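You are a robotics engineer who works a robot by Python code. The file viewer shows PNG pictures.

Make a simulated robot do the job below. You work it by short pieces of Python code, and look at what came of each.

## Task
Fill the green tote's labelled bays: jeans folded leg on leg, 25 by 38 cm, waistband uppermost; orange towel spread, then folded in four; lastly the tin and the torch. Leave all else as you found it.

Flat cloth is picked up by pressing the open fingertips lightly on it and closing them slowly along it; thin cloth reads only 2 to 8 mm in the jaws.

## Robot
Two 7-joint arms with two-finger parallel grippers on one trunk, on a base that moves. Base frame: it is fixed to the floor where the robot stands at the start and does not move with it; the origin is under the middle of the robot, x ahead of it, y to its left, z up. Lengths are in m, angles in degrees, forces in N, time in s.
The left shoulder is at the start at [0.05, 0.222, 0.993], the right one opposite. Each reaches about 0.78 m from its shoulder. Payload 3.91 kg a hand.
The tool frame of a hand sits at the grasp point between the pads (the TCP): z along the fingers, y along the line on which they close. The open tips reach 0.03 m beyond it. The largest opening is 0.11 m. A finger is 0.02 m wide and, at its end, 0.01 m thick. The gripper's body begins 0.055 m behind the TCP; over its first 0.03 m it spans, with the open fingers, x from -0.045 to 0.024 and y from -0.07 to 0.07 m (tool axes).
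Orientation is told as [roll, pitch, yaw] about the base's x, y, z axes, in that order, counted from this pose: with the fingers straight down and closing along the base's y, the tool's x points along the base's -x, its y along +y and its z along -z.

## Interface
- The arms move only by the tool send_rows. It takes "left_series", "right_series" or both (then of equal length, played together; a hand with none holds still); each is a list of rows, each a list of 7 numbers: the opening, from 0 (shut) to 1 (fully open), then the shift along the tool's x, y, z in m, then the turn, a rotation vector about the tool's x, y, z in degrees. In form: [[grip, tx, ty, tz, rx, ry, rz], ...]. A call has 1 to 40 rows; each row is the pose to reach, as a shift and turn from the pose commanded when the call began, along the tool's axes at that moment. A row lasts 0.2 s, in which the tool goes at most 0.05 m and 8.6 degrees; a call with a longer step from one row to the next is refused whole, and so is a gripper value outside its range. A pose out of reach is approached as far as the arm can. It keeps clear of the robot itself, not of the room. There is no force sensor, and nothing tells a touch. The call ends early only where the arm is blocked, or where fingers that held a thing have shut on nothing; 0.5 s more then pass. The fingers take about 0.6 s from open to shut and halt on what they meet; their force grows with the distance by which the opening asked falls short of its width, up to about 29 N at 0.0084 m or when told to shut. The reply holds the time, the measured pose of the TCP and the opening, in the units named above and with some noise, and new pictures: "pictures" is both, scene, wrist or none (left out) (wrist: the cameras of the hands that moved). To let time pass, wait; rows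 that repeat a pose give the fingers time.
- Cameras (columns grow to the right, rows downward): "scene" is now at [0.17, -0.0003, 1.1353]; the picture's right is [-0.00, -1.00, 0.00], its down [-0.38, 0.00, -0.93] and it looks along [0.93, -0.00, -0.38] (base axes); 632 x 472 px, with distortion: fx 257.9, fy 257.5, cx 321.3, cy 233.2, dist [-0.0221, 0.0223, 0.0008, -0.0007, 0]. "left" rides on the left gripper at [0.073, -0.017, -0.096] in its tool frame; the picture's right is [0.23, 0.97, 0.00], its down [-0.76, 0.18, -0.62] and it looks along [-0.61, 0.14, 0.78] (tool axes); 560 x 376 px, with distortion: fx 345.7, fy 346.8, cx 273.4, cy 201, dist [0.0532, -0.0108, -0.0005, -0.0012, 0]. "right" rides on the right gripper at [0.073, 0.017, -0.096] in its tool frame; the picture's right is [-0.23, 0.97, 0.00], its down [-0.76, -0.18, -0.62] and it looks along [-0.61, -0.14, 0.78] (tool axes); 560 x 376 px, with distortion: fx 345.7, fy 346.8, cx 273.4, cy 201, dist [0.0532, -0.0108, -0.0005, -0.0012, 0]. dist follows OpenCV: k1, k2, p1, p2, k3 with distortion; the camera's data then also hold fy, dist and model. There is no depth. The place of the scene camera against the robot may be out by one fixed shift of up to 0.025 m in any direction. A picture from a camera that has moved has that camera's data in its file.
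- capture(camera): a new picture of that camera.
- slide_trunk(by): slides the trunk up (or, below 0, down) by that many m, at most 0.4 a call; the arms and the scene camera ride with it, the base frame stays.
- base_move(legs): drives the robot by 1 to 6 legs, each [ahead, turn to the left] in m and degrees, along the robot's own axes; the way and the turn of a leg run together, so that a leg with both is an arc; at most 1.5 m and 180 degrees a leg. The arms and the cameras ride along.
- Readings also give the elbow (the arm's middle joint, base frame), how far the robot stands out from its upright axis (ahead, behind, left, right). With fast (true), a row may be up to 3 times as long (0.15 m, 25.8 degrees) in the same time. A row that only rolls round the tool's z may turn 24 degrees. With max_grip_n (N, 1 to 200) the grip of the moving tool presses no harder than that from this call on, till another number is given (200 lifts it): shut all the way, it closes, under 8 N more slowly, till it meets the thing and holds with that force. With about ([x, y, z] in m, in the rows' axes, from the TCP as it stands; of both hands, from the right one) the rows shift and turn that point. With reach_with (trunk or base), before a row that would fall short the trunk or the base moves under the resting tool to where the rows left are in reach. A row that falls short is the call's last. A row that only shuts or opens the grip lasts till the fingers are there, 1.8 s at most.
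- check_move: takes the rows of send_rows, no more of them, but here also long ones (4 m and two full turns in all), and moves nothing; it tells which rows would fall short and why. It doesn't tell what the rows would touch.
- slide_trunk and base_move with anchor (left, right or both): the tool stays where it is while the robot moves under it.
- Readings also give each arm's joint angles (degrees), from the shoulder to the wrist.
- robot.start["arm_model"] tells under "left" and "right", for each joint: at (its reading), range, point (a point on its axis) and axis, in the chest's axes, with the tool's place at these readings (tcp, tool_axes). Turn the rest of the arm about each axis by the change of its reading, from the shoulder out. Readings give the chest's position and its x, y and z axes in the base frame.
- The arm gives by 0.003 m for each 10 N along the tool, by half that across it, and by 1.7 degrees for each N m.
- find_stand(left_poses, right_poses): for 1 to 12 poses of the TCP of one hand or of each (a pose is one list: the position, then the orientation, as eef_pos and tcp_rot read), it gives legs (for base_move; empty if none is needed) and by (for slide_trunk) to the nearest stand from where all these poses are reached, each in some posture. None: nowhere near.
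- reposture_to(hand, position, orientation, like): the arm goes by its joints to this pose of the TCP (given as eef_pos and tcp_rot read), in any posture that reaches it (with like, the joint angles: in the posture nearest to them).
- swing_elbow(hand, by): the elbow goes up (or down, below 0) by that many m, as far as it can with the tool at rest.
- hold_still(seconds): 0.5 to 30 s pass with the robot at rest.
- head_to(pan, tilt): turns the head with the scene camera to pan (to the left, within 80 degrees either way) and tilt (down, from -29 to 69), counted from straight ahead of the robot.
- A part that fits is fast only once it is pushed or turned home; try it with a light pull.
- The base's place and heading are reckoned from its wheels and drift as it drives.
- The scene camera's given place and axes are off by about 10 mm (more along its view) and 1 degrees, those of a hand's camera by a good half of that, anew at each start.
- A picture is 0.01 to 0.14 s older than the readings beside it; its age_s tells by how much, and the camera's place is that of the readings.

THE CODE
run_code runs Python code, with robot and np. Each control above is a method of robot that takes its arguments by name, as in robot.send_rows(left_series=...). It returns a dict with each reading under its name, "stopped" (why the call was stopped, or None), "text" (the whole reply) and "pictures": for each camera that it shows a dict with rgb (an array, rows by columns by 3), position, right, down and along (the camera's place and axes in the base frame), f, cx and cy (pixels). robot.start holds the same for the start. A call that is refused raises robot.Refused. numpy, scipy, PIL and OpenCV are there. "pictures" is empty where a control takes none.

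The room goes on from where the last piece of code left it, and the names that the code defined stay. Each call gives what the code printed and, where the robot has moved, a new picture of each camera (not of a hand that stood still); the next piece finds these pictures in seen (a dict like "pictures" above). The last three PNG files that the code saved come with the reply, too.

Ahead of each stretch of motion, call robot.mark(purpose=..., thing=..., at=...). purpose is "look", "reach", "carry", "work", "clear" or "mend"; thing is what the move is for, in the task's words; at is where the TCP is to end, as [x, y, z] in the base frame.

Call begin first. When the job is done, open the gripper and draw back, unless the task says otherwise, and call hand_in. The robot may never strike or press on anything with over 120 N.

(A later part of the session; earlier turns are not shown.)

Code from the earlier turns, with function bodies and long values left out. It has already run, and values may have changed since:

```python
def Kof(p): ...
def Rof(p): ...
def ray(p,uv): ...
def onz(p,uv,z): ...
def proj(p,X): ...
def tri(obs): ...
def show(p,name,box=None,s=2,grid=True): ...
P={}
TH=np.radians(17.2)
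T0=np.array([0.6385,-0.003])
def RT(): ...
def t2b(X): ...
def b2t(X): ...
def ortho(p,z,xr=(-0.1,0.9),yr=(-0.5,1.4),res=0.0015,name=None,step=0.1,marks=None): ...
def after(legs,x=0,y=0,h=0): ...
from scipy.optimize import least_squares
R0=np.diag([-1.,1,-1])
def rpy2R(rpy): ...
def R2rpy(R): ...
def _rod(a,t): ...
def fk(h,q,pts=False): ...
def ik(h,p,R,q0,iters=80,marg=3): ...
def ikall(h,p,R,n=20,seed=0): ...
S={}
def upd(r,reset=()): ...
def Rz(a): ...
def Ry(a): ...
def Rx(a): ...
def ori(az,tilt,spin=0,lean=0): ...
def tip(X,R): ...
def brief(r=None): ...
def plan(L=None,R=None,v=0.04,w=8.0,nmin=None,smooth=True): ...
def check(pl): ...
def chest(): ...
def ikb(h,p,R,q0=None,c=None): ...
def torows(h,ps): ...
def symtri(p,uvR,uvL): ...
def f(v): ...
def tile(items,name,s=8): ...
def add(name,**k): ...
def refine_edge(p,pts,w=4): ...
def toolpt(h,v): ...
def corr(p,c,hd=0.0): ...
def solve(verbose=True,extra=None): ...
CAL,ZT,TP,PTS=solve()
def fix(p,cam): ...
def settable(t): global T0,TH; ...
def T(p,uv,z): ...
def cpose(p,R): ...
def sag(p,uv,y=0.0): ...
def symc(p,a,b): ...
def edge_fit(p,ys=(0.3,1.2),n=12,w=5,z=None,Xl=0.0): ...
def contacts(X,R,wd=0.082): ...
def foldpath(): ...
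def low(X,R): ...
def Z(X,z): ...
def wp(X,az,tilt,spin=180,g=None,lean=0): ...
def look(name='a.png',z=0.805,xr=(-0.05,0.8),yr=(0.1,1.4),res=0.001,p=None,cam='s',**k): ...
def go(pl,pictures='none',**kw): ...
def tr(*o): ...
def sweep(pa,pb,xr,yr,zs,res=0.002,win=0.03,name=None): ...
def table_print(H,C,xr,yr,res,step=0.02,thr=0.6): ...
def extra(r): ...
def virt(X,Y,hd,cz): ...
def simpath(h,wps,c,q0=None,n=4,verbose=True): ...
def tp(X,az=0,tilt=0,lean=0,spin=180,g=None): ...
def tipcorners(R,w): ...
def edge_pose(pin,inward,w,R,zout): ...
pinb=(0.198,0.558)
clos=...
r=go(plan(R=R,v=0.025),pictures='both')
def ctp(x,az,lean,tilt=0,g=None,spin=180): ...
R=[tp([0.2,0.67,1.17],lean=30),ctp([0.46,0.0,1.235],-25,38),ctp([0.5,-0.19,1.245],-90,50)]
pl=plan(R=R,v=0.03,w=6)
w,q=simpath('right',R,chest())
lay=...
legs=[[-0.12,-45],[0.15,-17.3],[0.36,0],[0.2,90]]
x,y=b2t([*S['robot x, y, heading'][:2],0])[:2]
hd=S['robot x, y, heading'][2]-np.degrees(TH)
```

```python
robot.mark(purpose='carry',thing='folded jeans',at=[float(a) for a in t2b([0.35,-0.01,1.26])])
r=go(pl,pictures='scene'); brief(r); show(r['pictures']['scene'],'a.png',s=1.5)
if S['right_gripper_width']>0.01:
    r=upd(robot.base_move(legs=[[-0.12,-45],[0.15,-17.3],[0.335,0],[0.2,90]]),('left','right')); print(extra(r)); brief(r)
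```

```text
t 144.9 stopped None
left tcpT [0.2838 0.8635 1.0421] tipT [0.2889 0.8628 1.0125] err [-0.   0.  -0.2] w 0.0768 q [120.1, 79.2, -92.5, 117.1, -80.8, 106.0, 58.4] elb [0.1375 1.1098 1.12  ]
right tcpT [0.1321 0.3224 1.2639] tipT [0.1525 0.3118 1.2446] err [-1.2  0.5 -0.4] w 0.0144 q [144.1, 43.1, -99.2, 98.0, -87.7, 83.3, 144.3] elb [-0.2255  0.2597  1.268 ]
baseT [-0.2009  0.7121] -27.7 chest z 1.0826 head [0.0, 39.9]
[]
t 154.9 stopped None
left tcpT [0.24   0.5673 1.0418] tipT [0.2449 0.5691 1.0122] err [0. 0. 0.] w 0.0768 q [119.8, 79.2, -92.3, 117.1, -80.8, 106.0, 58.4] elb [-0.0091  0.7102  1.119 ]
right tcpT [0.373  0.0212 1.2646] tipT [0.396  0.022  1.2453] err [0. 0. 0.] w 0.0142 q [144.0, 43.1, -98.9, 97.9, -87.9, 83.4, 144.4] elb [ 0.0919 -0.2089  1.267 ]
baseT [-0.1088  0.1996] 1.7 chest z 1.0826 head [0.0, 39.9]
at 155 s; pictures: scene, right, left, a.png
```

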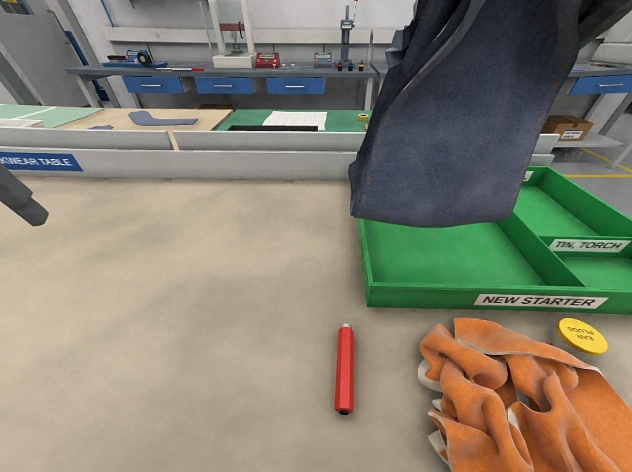

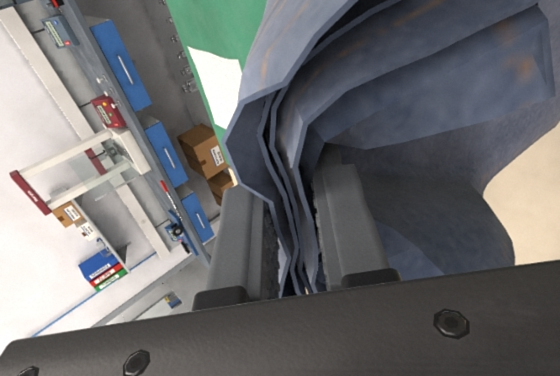

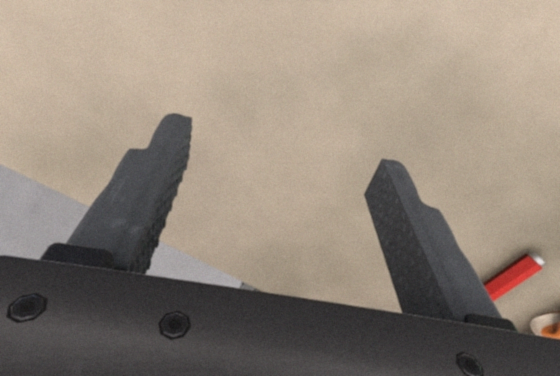

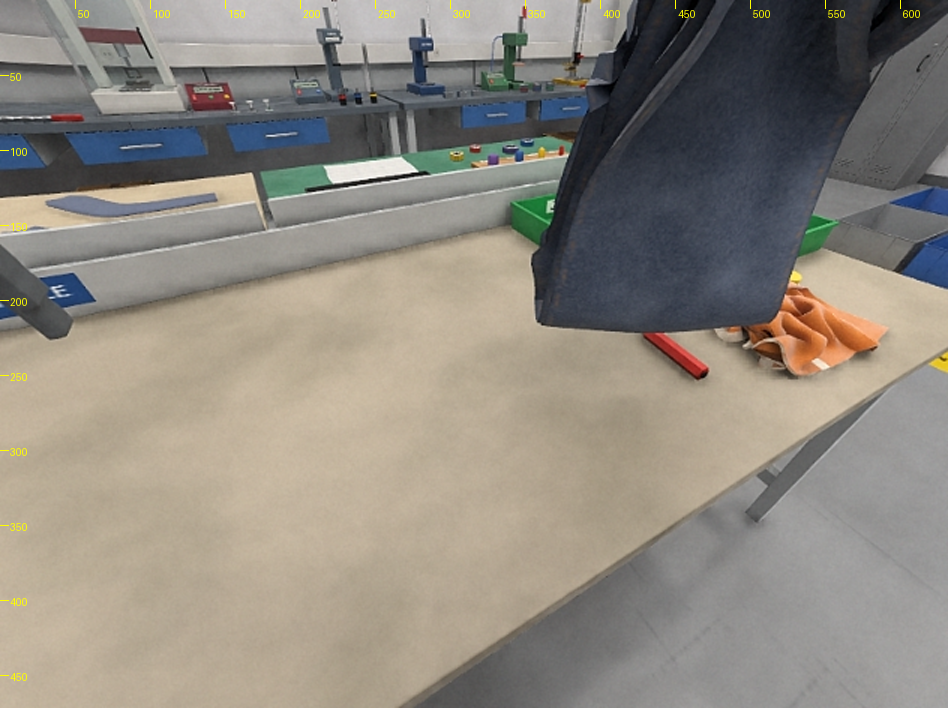

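```python
P['s16']=seen['scene'];P['l16']=seen['left']
show(P['s16'],'a.png',box=(330,150,632,330),s=5)
show(P['s16'],'b.png',box=(320,290,632,472),s=4.5)
s16=fix(P['s16'],'s')
print(proj(s16,t2b([PTS['tFLb'],PTS['tFLt'],PTS['tBRt'],[0.2986,-0.206,0.861],[0.4154,-0.2097,0.861],PTS['torch']])))
print(T(s16,[(120,176),(200,178.5),(340,181)],ZT)); print(edge_fit(fix(P['l16'],'l'),ys=(0.55,0.9),n=8,w=12))
```

```text
[[364.8787 310.1482]
 [367.9717 289.1218]
 [547.749  166.95  ]
 [587.047  289.0315]
 [540.7423 239.7239]
 [339.7947 420.7946]]
[[0.7765 0.8718 0.7959]
 [0.7651 0.607  0.7959]
 [0.7577 0.1626 0.7959]]
[[0.0093 0.5512 0.7959]
 [0.0155 0.6013 0.7959]
 [0.0118 0.6504 0.7959]
 [0.0112 0.6999 0.7959]]
at 155 s; pictures: a.png, b.png
```

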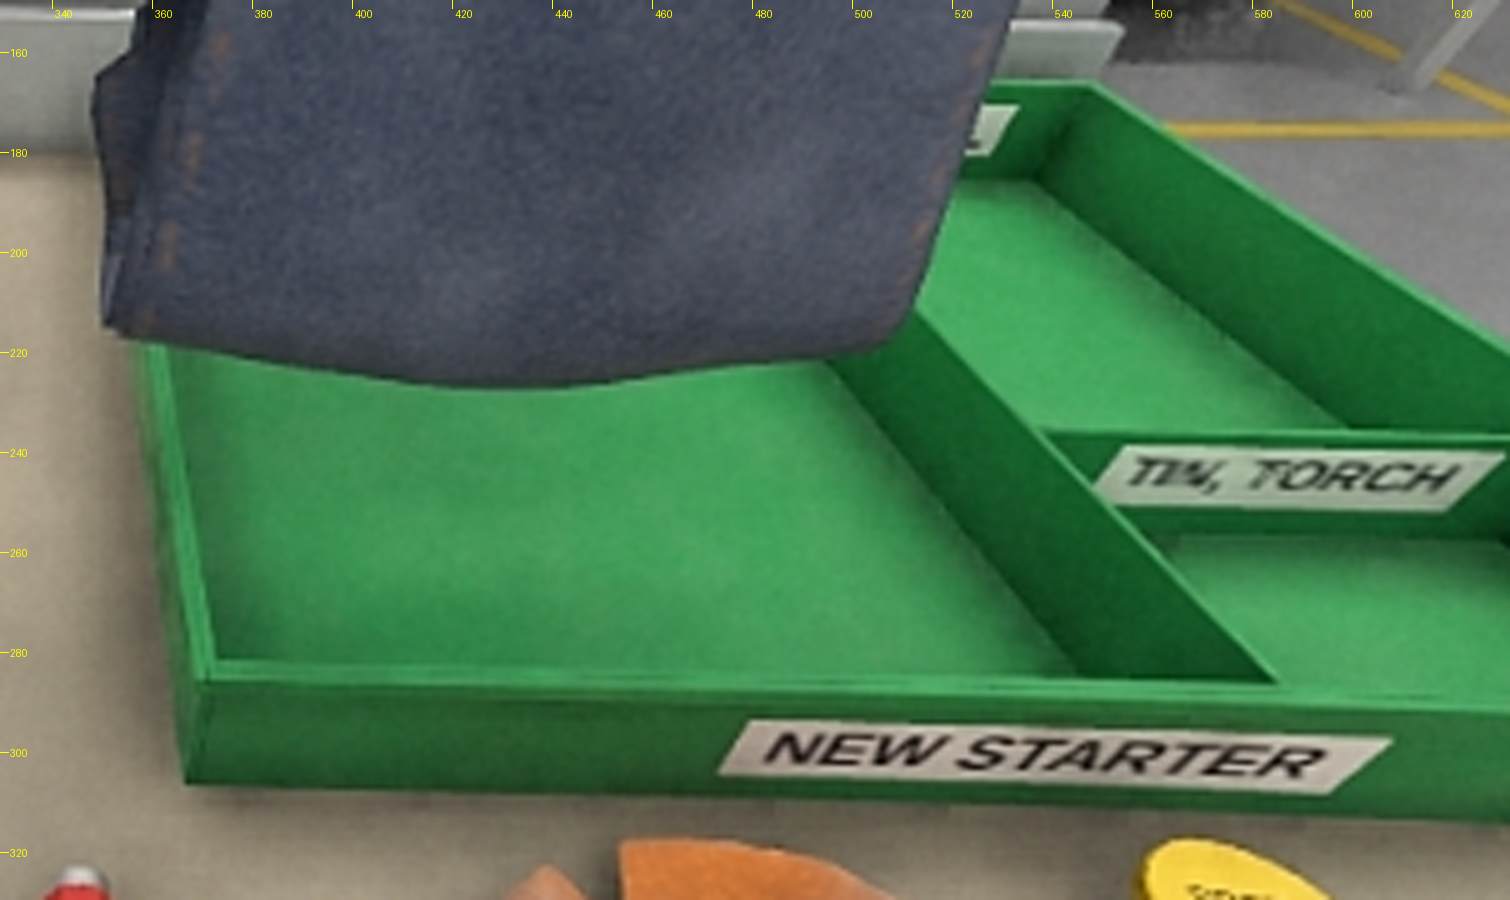

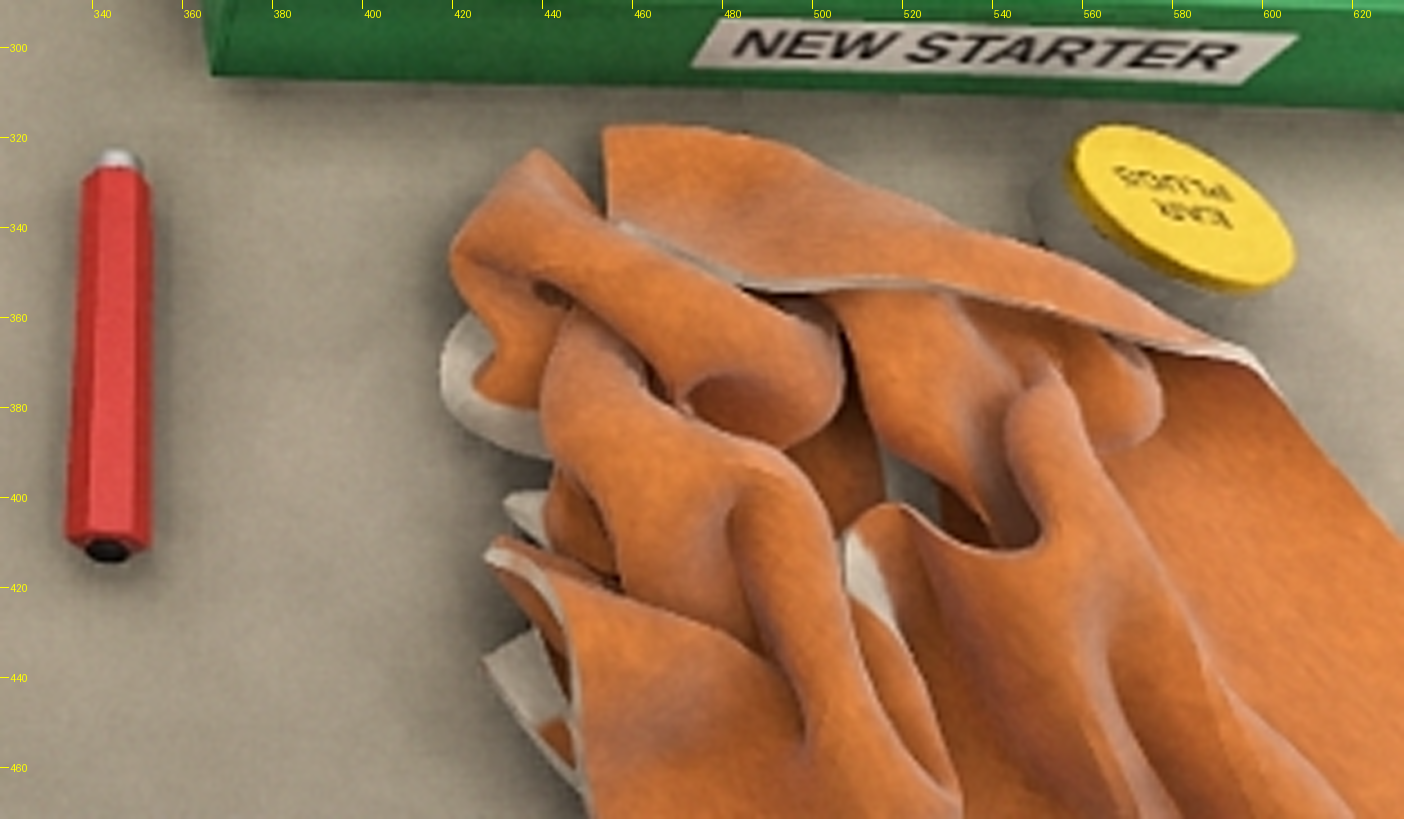

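```python
LM={'tFLb':PTS['tFLb'],'tBRt':PTS['tBRt'],'tBLt':PTS['tBLt'],'tDBt':PTS['tDBt'],'tFLt':np.array([0.2895,0.1378,0.8605]),'tDFt':np.array([0.2986,-0.207,0.861]),'tDMt':np.array([0.418,-0.2085,0.861]),'BL':PTS['BL'],'FL':PTS['FL'],'FR':PTS['FR'],'tFRt':np.array([0.2885,-0.4295,0.861])}
def register(pts=(),lines=()):
    "pts: (pic,name,uv); lines: (pic,uv,X0,z) points lying on table-frame line X=X0"
    t0=np.r_[T0,np.degrees(TH)]
    def res(t):
        settable(t); r=[]
        for p,n,uv in pts: r+=list(proj(p,t2b(LM[n]))[0]-uv)
        for p,uv,X0,z in lines:
            X=T(p,[uv],z)[0]; d=X[0]-X0; X[0]=X0; r.append(np.sign(d)*np.linalg.norm(proj(p,t2b(X))[0]-uv))
        return np.r_[r,(t-t0)/[0.05,0.05,3]]
    s=least_squares(res,t0,x_scale=[0.01,0.01,1],loss='soft_l1'); print('resid',np.round(res(s.x)[:-3],1),'shift',s.x-t0); settable(s.x)
l16=fix(P['l16'],'l')
register([(s16,'tFLb',(366,306.3)),(s16,'tFLt',(369.5,286.5)),(s16,'tBRt',(547.5,165.7)),(s16,'tDFt',(586,286)),(s16,'tDMt',(537,235.5))],
         [(l16,(10,171),0,ZT),(l16,(180,253),0,ZT),(s16,(200,178),0.7466,ZT+0.002),(s16,(340,180.3),0.7466,ZT+0.002)])
brief()
Yb=-0.044
lay=[tp([0.52,-0.02,1.24],az=-90,lean=62),tp([0.635,Yb,1.205],az=-90,lean=76),tp([0.66,Yb,1.15],az=-90,lean=78),tp([0.675,Yb,1.125],az=-90,lean=78),tp([0.60,Yb,1.04],az=-90,lean=66),tp([0.48,Yb,0.94],az=-90,lean=52),tp([0.385,Yb,0.865],az=-90,lean=40)]
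check(plan(R=lay,v=0.03)); simpath('right',lay,chest())
```

```text
resid [-0.   0.2 -0.3 -0.6 -0.2  0.2 -0.2 -0.6  1.4  0.9  0.2 -0.6  2.   0.7] shift [ 0.0078 -0.0002 -0.0541]
t 154.9 stopped None
left tcpT [0.2321 0.5699 1.0418] tipT [0.2369 0.5717 1.0122] err [0. 0. 0.] w 0.0768 q [119.8, 79.2, -92.3, 117.1, -80.8, 106.0, 58.4] elb [-0.0171  0.7126  1.119 ]
right tcpT [0.3656 0.024  1.2646] tipT [0.3886 0.0247 1.2453] err [0. 0. 0.] w 0.0142 q [144.0, 43.1, -98.9, 97.9, -87.9, 83.4, 144.4] elb [ 0.0847 -0.2064  1.267 ]
baseT [-0.1164  0.2019] 1.7 chest z 1.0826 head [0.0, 39.9]
27 rows: every row is in reach
   right [ 133.   41. -103.   83. -104.   64.  138.] 0.0 elbT [ 0.1233 -0.1982  1.2401]
   right [ 119.   36. -107.   66. -121.   39.  143.] 0.0 elbT [ 0.1699 -0.1733  1.2001]
   right [ 112.   35. -107.   65. -134.   33.  154.] 0.0 elbT [ 0.1854 -0.1686  1.1715]
   right [ 108.   33. -107.   60. -136.   30.  156.] 0.0001 elbT [ 0.1952 -0.1591  1.1582]
   right [ 109.   44. -110.   84. -135.   42.  159.] 0.0 elbT [ 0.1633 -0.2096  1.1495]
   right [ 108.   57. -114.  111. -135.   54.  165.] 0.0 elbT [ 0.1192 -0.2566  1.1303]
   right [ 106.   64. -119.  125. -133.   60.  168.] 0.0 elbT [ 0.0928 -0.2772  1.1125]
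at 159 s; pictures: scene
```

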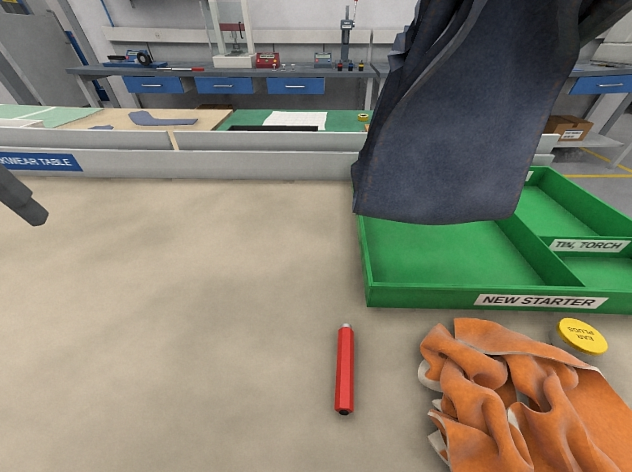

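```python
robot.mark(purpose='carry',thing='folded jeans into the JEANS bay',at=[float(a) for a in lay[2][0]])
r=go(plan(R=lay[:3],v=0.025),pictures='both'); brief(r); P['s17']=r['pictures']['scene']
show(P['s17'],'a.png',box=(320,20,600,260),s=4.5)
```

```text
t 162.5 stopped None
left tcpT [0.2325 0.5697 1.0418] tipT [0.2372 0.5715 1.0122] err [ 0.4 -0.2  0. ] w 0.0768 q [119.8, 79.2, -92.3, 117.1, -80.8, 106.0, 58.4] elb [-0.0171  0.7126  1.12  ]
right tcpT [ 0.6307 -0.043   1.1546] tipT [ 0.66   -0.043   1.1482] err [ 0.   1.  -1.6] w 0.0144 q [111.3, 34.9, -106.6, 64.7, -133.6, 33.5, 153.0] elb [ 0.1849 -0.1689  1.17  ]
baseT [-0.1163  0.202 ] 1.7 chest z 1.0828 head [0.0, 39.9]
at 163 s; pictures: scene, right, a.png
```

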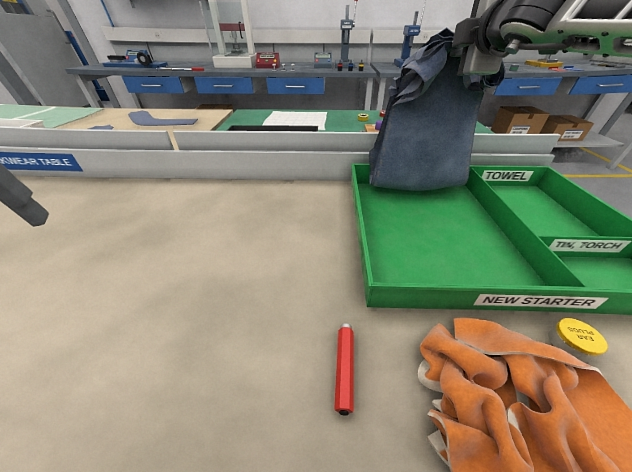

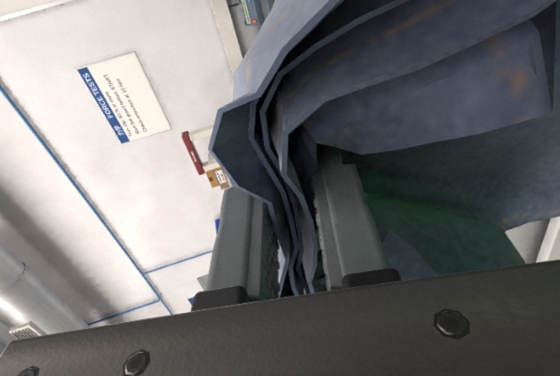

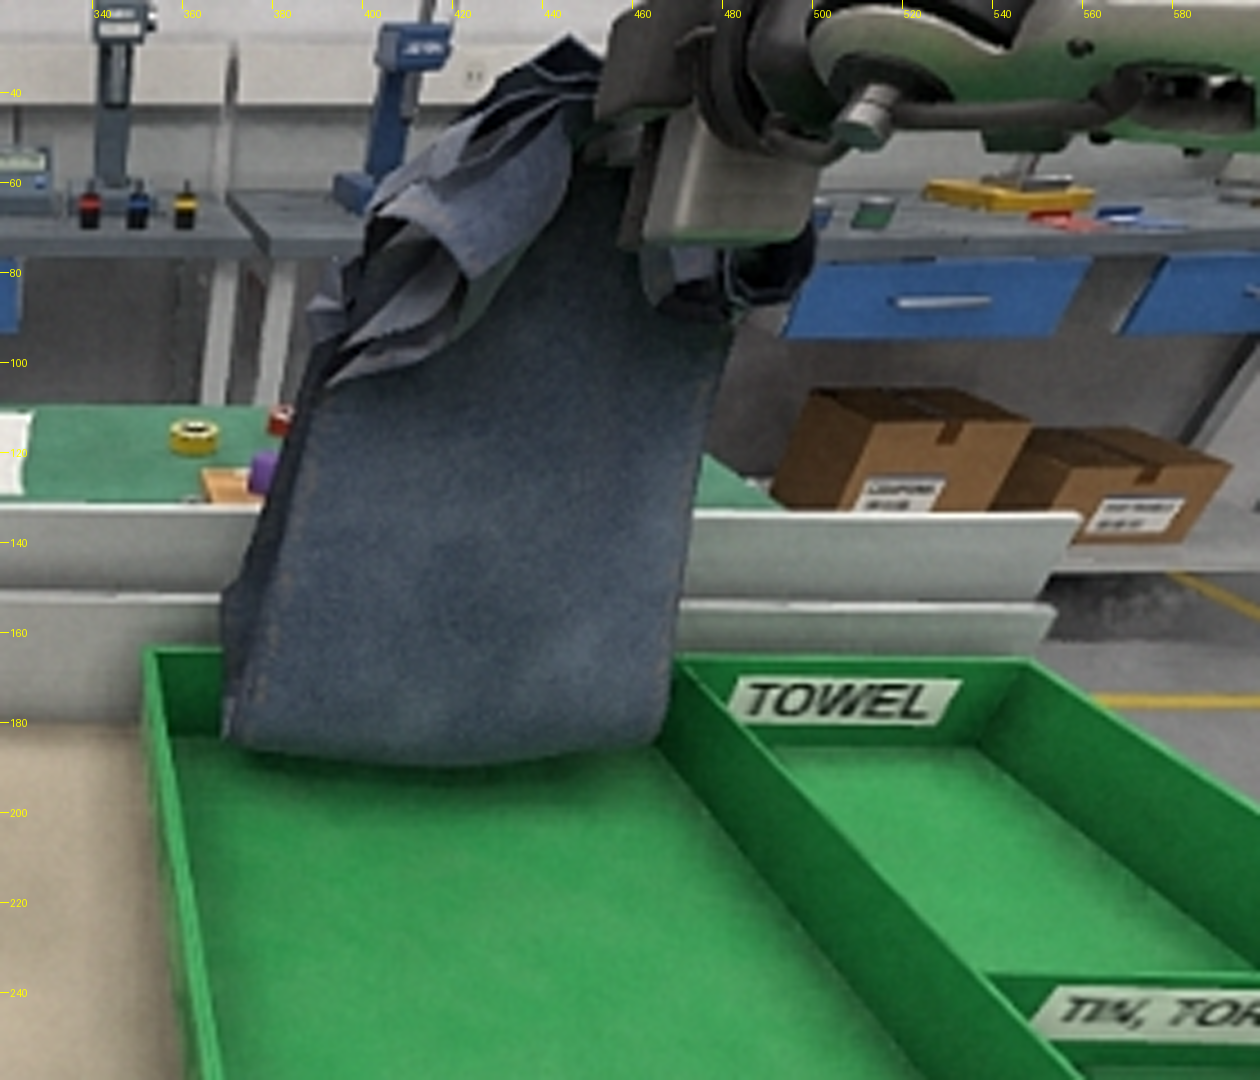

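```python
s17=fix(P['s17'],'s')
for z in(0.80,0.815,0.83): print(z,T(s17,[(369,183.5),(420,189.5),(466,183)],z).tolist())
print('bay floor corners',T(s17,[(358.5,183.3),(536,184.5)],0.80))
print(T(s16,[(350,215),(430,227),(510,219)],0.925))
```

```text
0.8 [[0.729145490591797, 0.07833553084582241, 0.8], [0.6975215950852873, -0.06815782564762357, 0.8], [0.7408705649805787, -0.22115220893573745, 0.8]]
0.815 [[0.7020917310231918, 0.08335513389669814, 0.815], [0.6716889964721666, -0.05748136203853969, 0.815], [0.7133640400959238, -0.2045678467490916, 0.815]]
0.83 [[0.6750379714545864, 0.08837473694757383, 0.83], [0.6458563978590456, -0.046804898429455725, 0.83], [0.6858575152112686, -0.1879834845624457, 0.83]]
bay floor corners [[ 0.7295  0.1103  0.8   ]
 [ 0.7368 -0.4308  0.8   ]]
[[ 0.3917  0.1665  0.925 ]
 [ 0.3615  0.0371  0.925 ]
 [ 0.387  -0.1073  0.925 ]]
at 163 s; pictures: none, as the robot has not moved
```

```python
Yb=-0.035
lay=[tp([0.683,Yb,1.135],az=-90,lean=76),tp([0.66,Yb,1.10],az=-90,lean=70),tp([0.595,Yb,1.035],az=-90,lean=58),tp([0.51,Yb,0.96],az=-90,lean=42)]
pl=plan(R=lay,v=0.02); r=check(pl)
if 'every row' in r['text']:
    robot.mark(purpose='carry',thing='folded jeans into the JEANS bay',at=[float(a) for a in lay[-1][0]])
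    r=go(pl,pictures='both'); brief(r); show(r['pictures']['scene'],'a.png',box=(320,80,600,320),s=4.5)
```

```text
15 rows: every row is in reach
t 166.9 stopped None
left tcpT [0.2319 0.5699 1.0419] tipT [0.2367 0.5717 1.0123] err [-0.2 -0.   0.1] w 0.0768 q [119.8, 79.2, -92.3, 117.1, -80.8, 106.0, 58.4] elb [-0.0171  0.7126  1.119 ]
right tcpT [ 0.4892 -0.0353  0.9821] tipT [ 0.5095 -0.0354  0.9601] err [-0.8 -0.3 -0.2] w 0.0141 q [112.6, 48.2, -113.8, 96.1, -112.0, 55.4, 149.6] elb [ 0.146 -0.225  1.156]
baseT [-0.1163  0.202 ] 1.7 chest z 1.0826 head [0.0, 39.9]
at 167 s; pictures: scene, right, a.png
```

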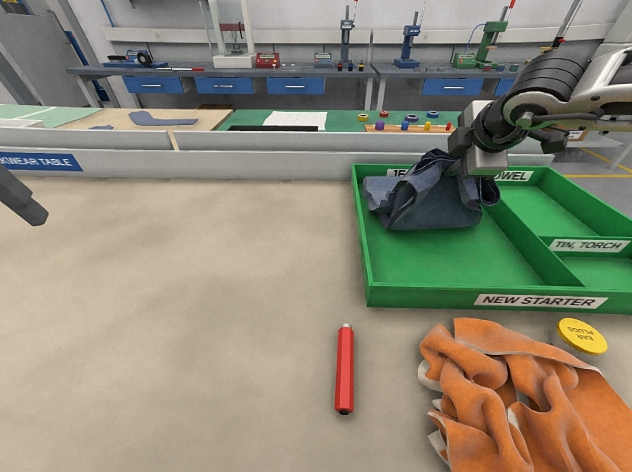

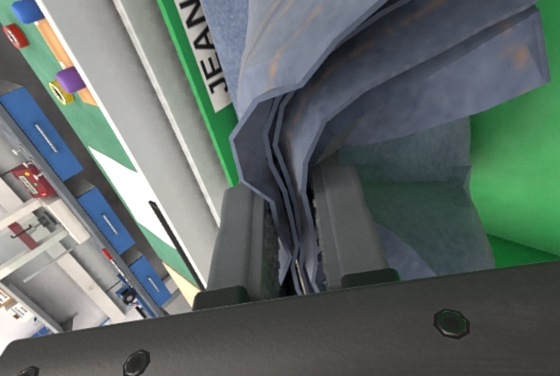

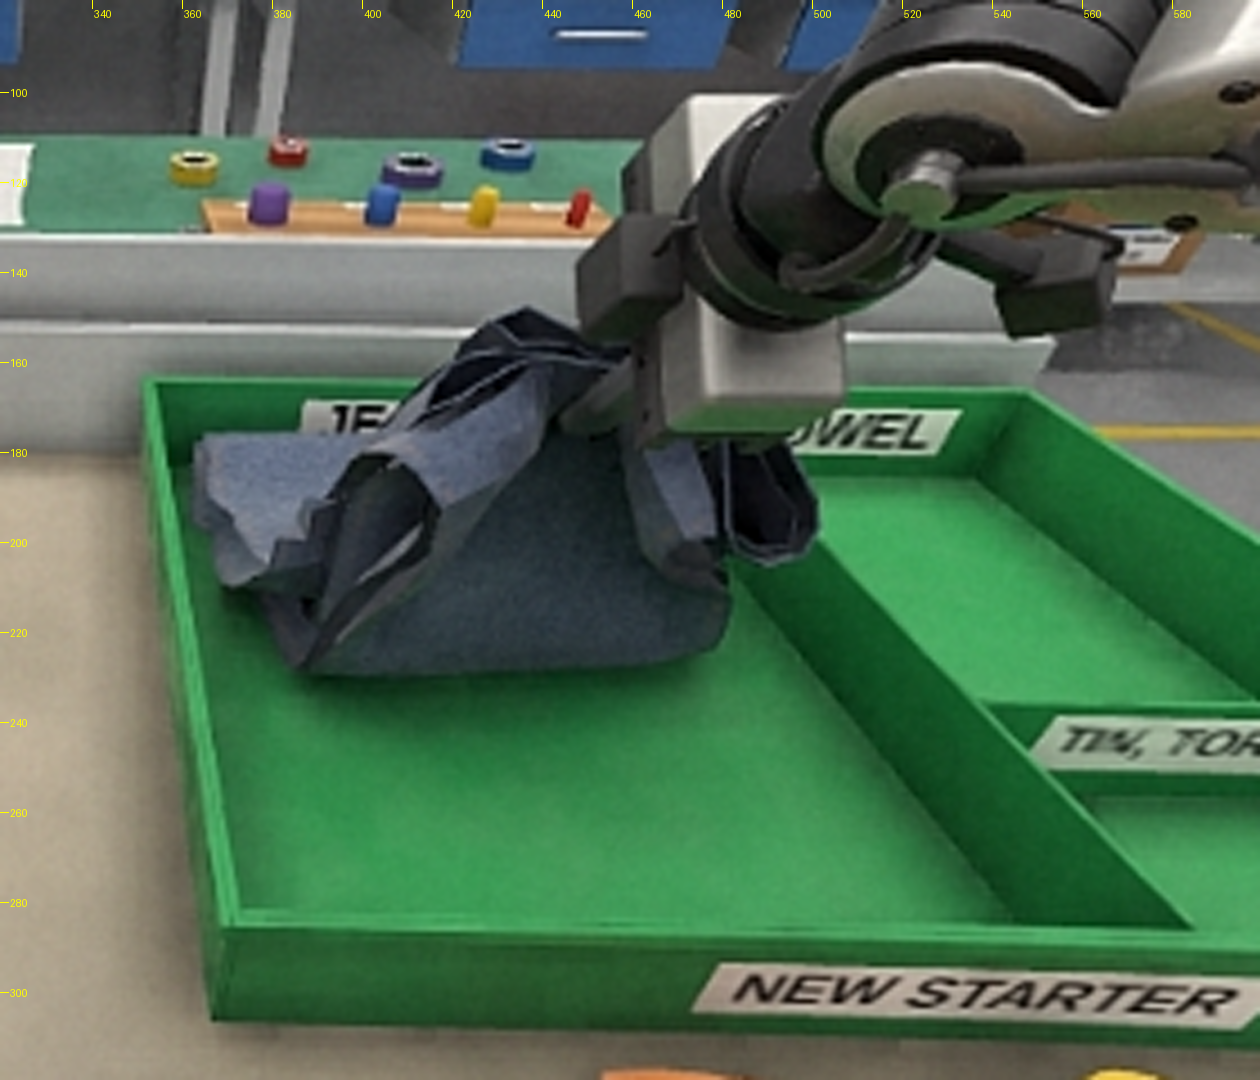

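```python
lay=[tp([0.465,Yb,0.925],az=-90,lean=33),tp([0.425,Yb,0.89],az=-90,lean=27)]
robot.mark(purpose='carry',thing='folded jeans into the JEANS bay',at=[float(a) for a in lay[-1][0]])
r=go(plan(R=lay,v=0.018),pictures='both'); brief(r); show(r['pictures']['scene'],'a.png',box=(320,100,600,320),s=4.5)
```

```text
t 169.2 stopped None
left tcpT [0.2318 0.5698 1.0422] tipT [0.2366 0.5716 1.0126] err [-0.3 -0.1  0.4] w 0.0768 q [119.9, 79.1, -92.3, 117.1, -80.8, 106.1, 58.4] elb [-0.0162  0.7123  1.119 ]
right tcpT [ 0.4111 -0.0351  0.9168] tipT [ 0.4248 -0.0351  0.8901] err [-0.2 -0.1  0.1] w 0.0141 q [111.5, 52.7, -116.9, 106.1, -103.6, 61.9, 149.3] elb [ 0.1325 -0.2418  1.145 ]
baseT [-0.1163  0.202 ] 1.7 chest z 1.0821 head [0.0, 39.9]
at 170 s; pictures: scene, right, a.png
```

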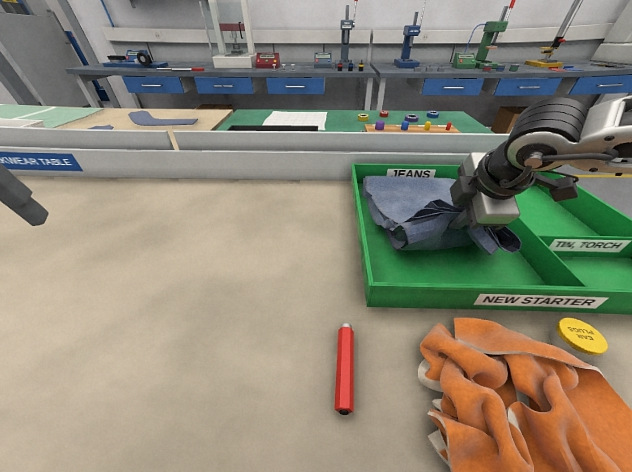

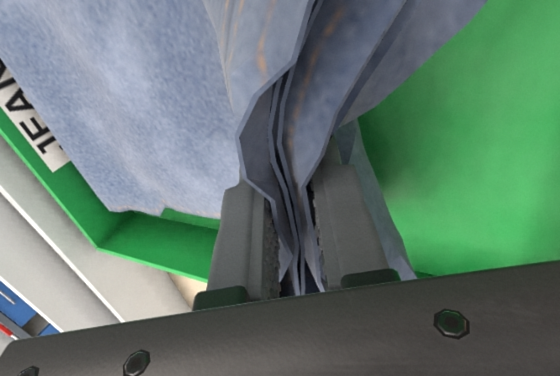

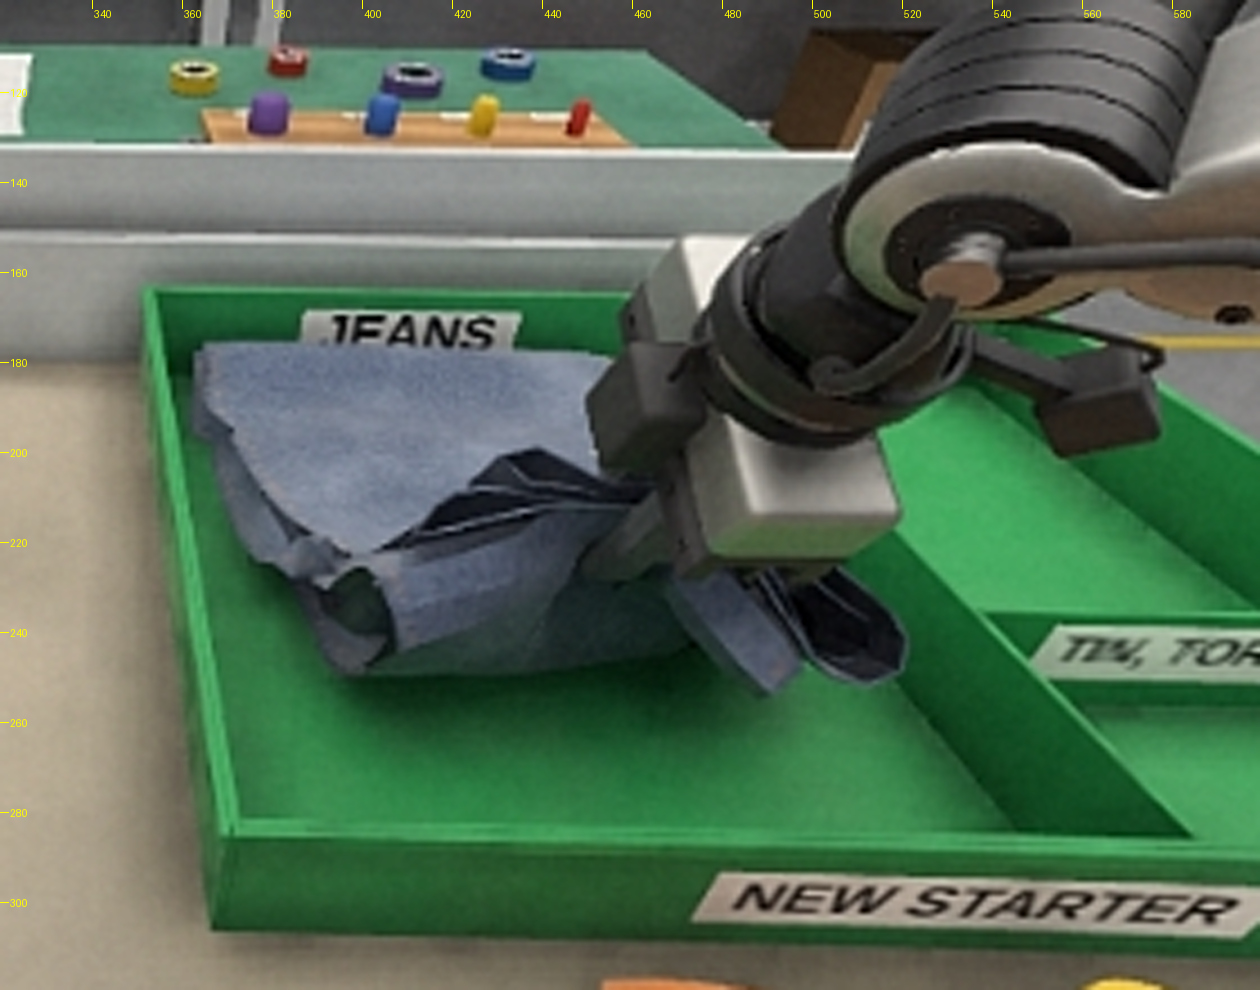

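```python
lay=[tp([0.402,Yb,0.865],az=-90,lean=29),tp([0.388,Yb,0.838],az=-90,lean=32),tp([0.383,Yb,0.84],az=-90,lean=32,g=0.36),tp([0.352,Yb,0.885],az=-90,lean=32,g=0.42),tp([0.31,Yb,0.96],az=-85,lean=22,g=0.6),tp([0.26,-0.08,1.02],az=-60,lean=8,g=0.6)]
pl=plan(R=lay,v=[0.015,0.012,0.02,0.018,0.035,0.04],nmin=[1,1,2,1,1,1]); r=check(pl)
if 'every row' in r['text']:
    robot.mark(purpose='carry',thing='folded jeans into the JEANS bay',at=[float(a) for a in lay[1][0]])
    r=go(plan(R=lay[:2],v=[0.015,0.012]))
    robot.mark(purpose='clear',thing='folded jeans',at=[float(a) for a in lay[-1][0]])
    r=go(plan(R=lay[2:],v=[0.02,0.018,0.035,0.04],nmin=[2,1,1,1]),pictures='both'); brief(r); show(r['pictures']['scene'],'a.png',box=(320,100,600,320),s=4.5)
    look('b.png',z=0.83,xr=(0.2,0.8),yr=(-0.45,0.2),res=0.0007,p=r['pictures']['scene'],step=0.05)
```

```text
19 rows: every row is in reach
t 175.2 stopped None
left tcpT [0.2317 0.5699 1.0421] tipT [0.2365 0.5717 1.0125] err [-0.4  0.   0.3] w 0.0768 q [119.9, 79.1, -92.3, 117.1, -80.8, 106.1, 58.4] elb [-0.0162  0.7123  1.119 ]
right tcpT [ 0.257  -0.0826  1.049 ] tipT [ 0.2606 -0.0804  1.0193] err [ 0.6 -0.5 -0.7] w 0.0662 q [128.0, 71.1, -101.4, 117.2, -70.3, 98.5, 109.1] elb [ 0.0425 -0.294   1.15  ]
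baseT [-0.1163  0.202 ] 1.7 chest z 1.0821 head [0.0, 39.9]
at 175 s; pictures: scene, right, a.png, b.png
```

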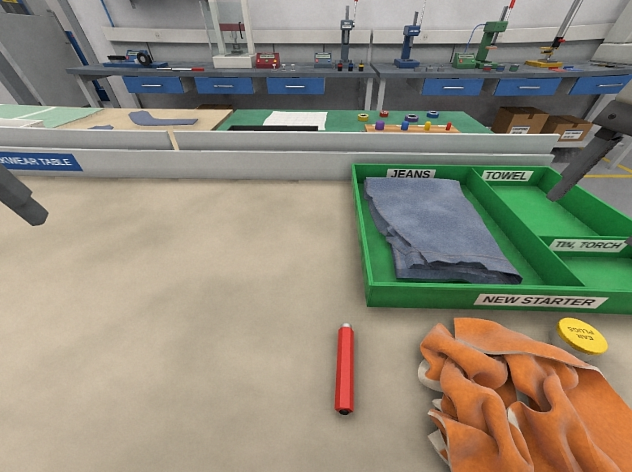

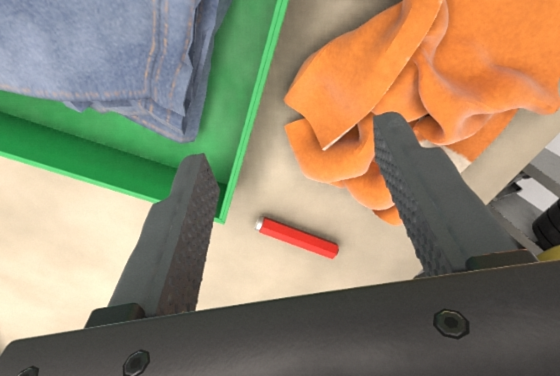

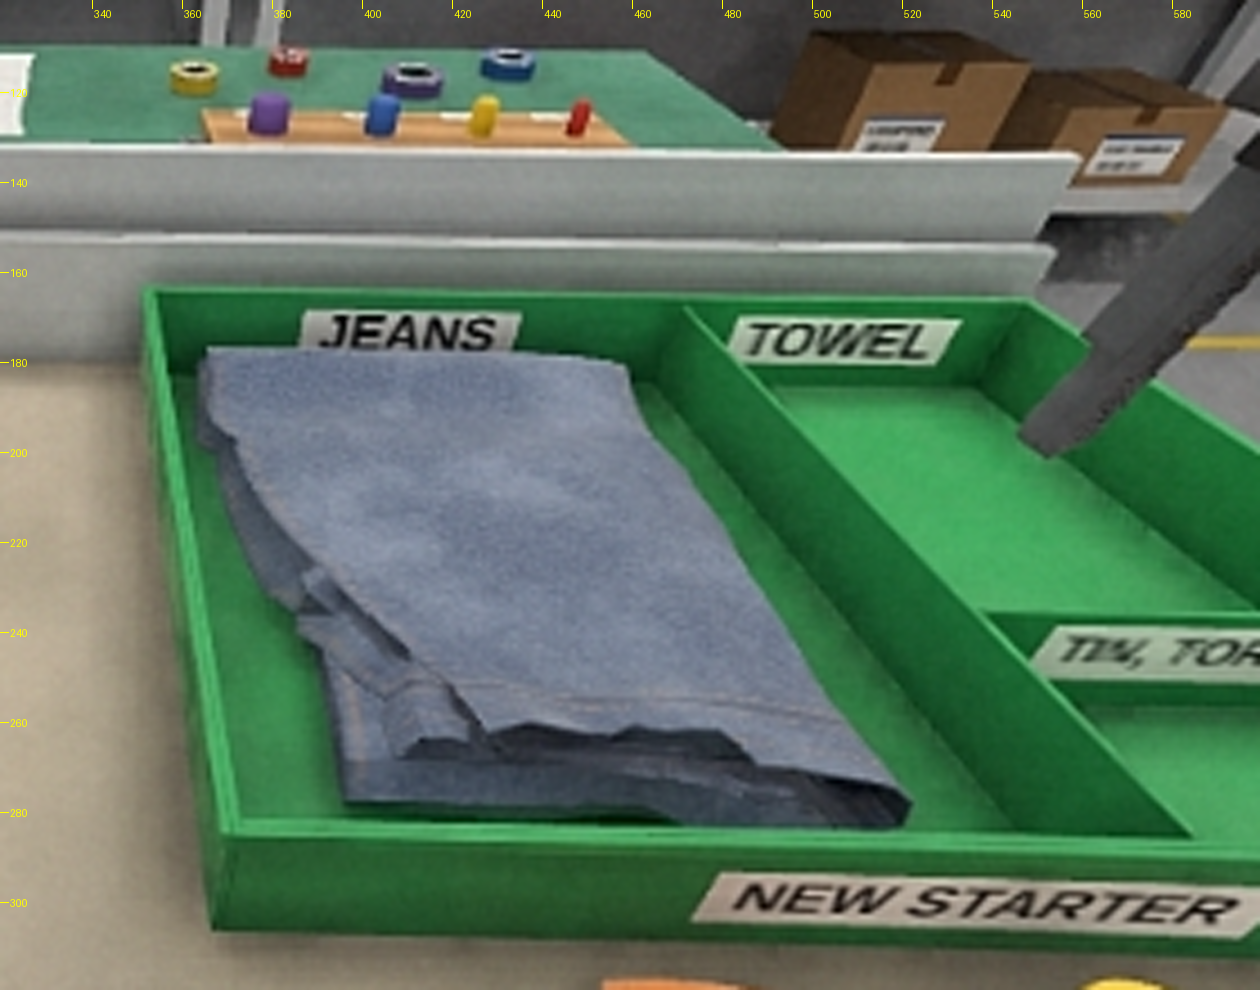

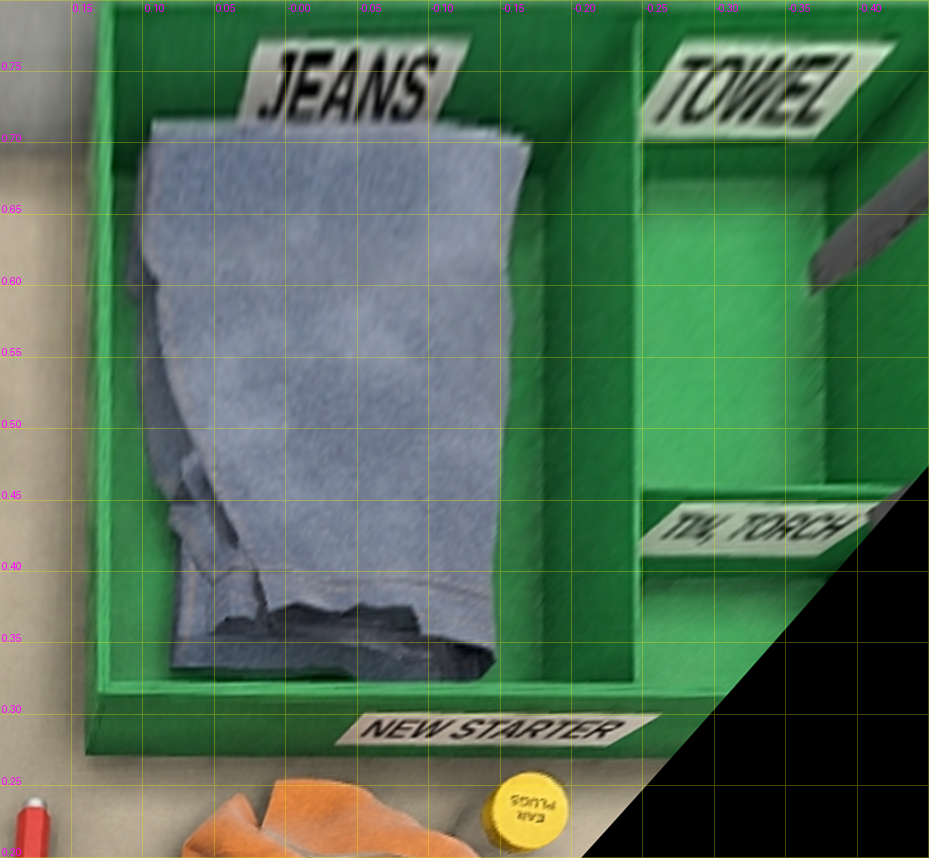

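```python
P['s18']=seen['scene'];P['r18']=seen['right']
robot.mark(purpose='look',thing='orange towel',at=[float(a) for a in S['right_eef_pos']])
r=upd(robot.head_to(pan=-42,tilt=52)); P['s19']=r['pictures']['scene']
show(P['s19'],'a.png',box=(170,110,480,400),s=4); show(P['r18'],'b.png',box=(260,0,560,240),s=4)
```

```text
at 177 s; pictures: scene, a.png, b.png
```

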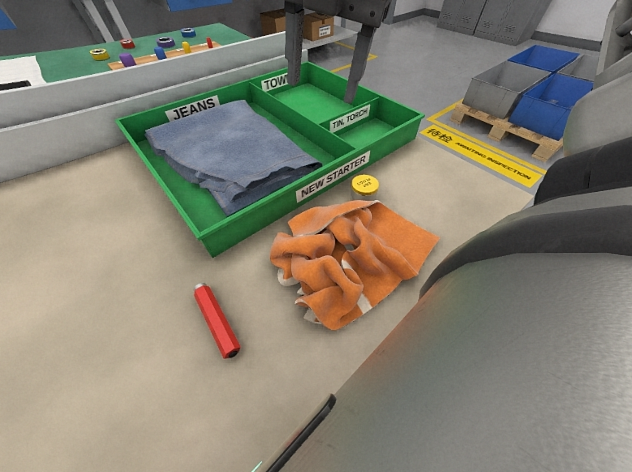

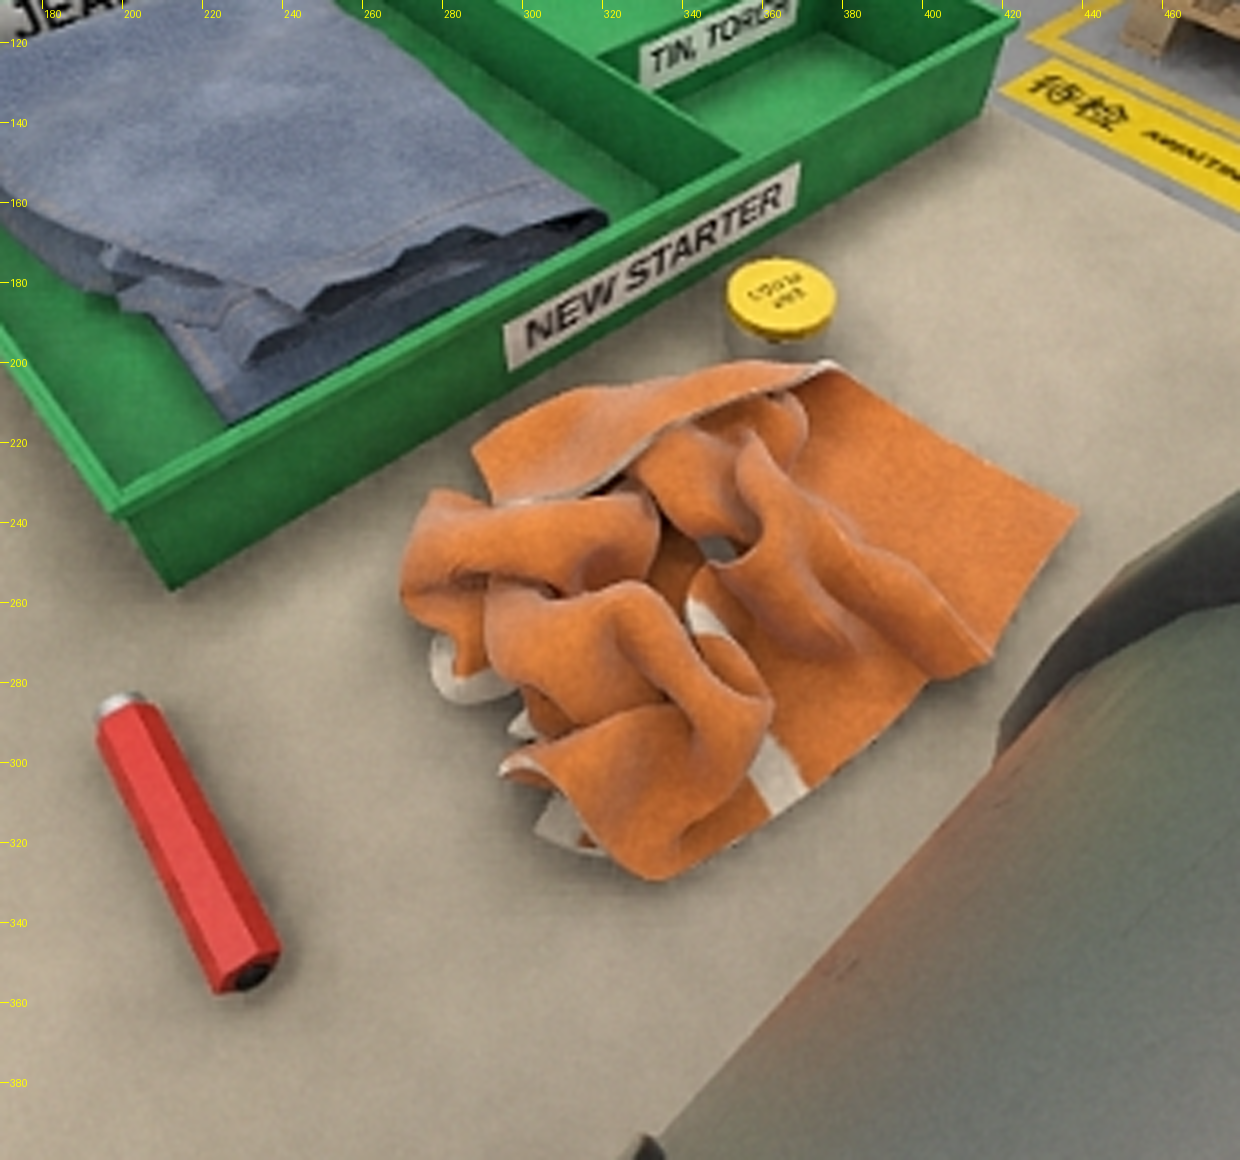

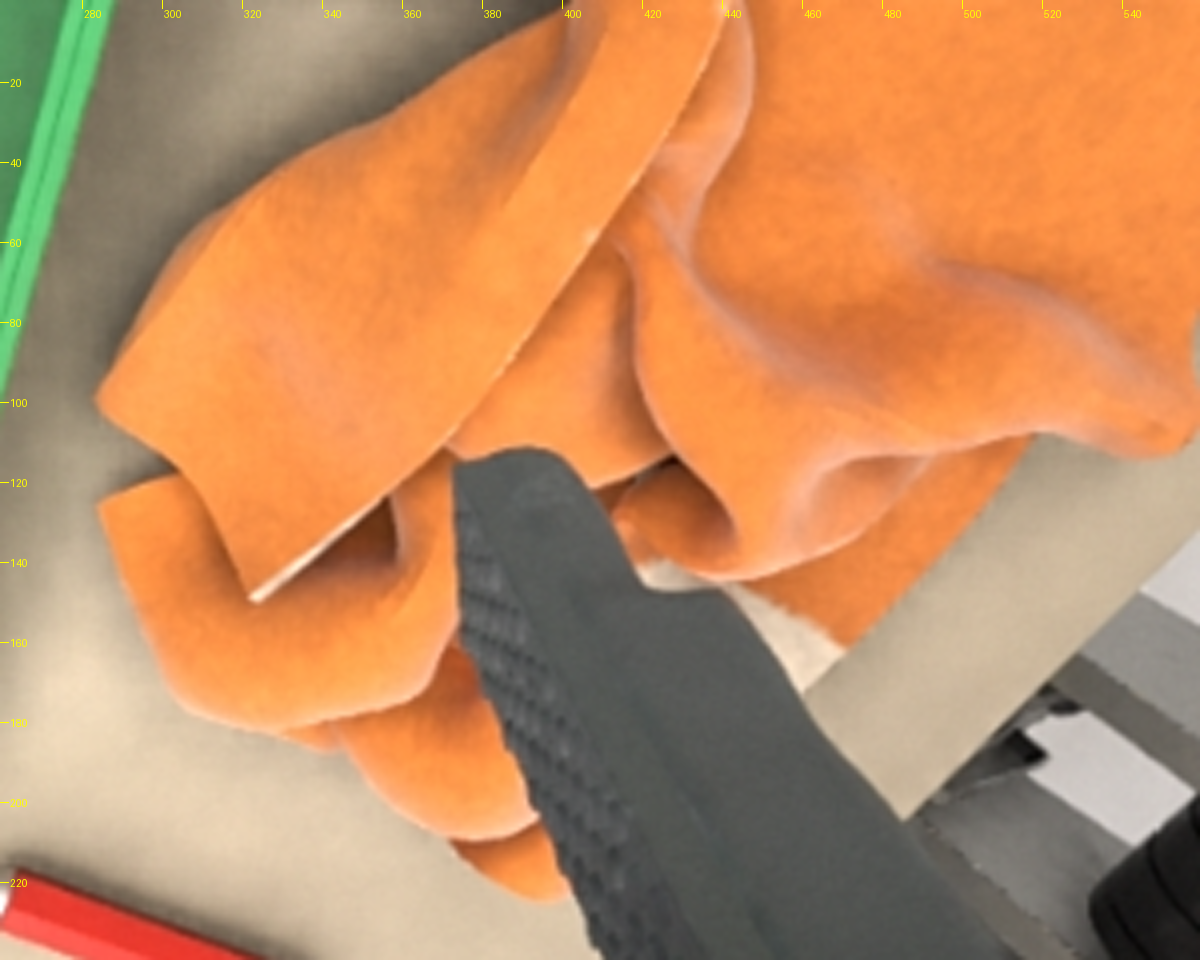

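```python
tile([(P['s19'],(262,220,385,340)),],'a.png',s=9)
tile([(P['s14'],(462,178,595,258)),],'b.png',s=10)
tile([(P['s1'],(475,235,565,312)),(P['s4'],(580,258,632,335))],'c.png',s=10)
s19=fix(P['s19'],'s'); r18=fix(P['r18'],'r'); s18=fix(P['s18'],'s')
print('C1',T(s19,[(438.5,237)],0.80),'C2',tr((s19,(293,235)),(r18,(323,149)),(s18,(457.5,339))))
print('fold pt',tr((s19,(287,222)),(r18,(283,100)),(s18,(453.5,318))),'bend',tr((s19,(377,200)),(s18,(596,366.5))))
print('stripe',T(s19,[(362,313),(371,306),(417,274),(303,317)],0.80))
```

```text
C1 [[ 0.0668 -0.1949  0.8   ]] C2 (array([0.2129, 0.0158, 0.8379]), array([ 0.6,  1. , -4.1,  1.2,  2.3,  1.2]))
fold pt (array([ 0.2651, -0.0062,  0.8081]), array([ 0.3,  0.3, -2.7,  0.9,  1.2,  1. ])) bend (array([ 0.1943, -0.1698,  0.8134]), array([ 0. , -0.2, -0.2,  0.2]))
stripe [[ 0.0601  0.0105  0.8   ]
 [ 0.0587 -0.0073  0.8   ]
 [ 0.0466 -0.1035  0.8   ]
 [ 0.1116  0.0792  0.8   ]]
at 177 s; pictures: a.png, b.png, c.png
```

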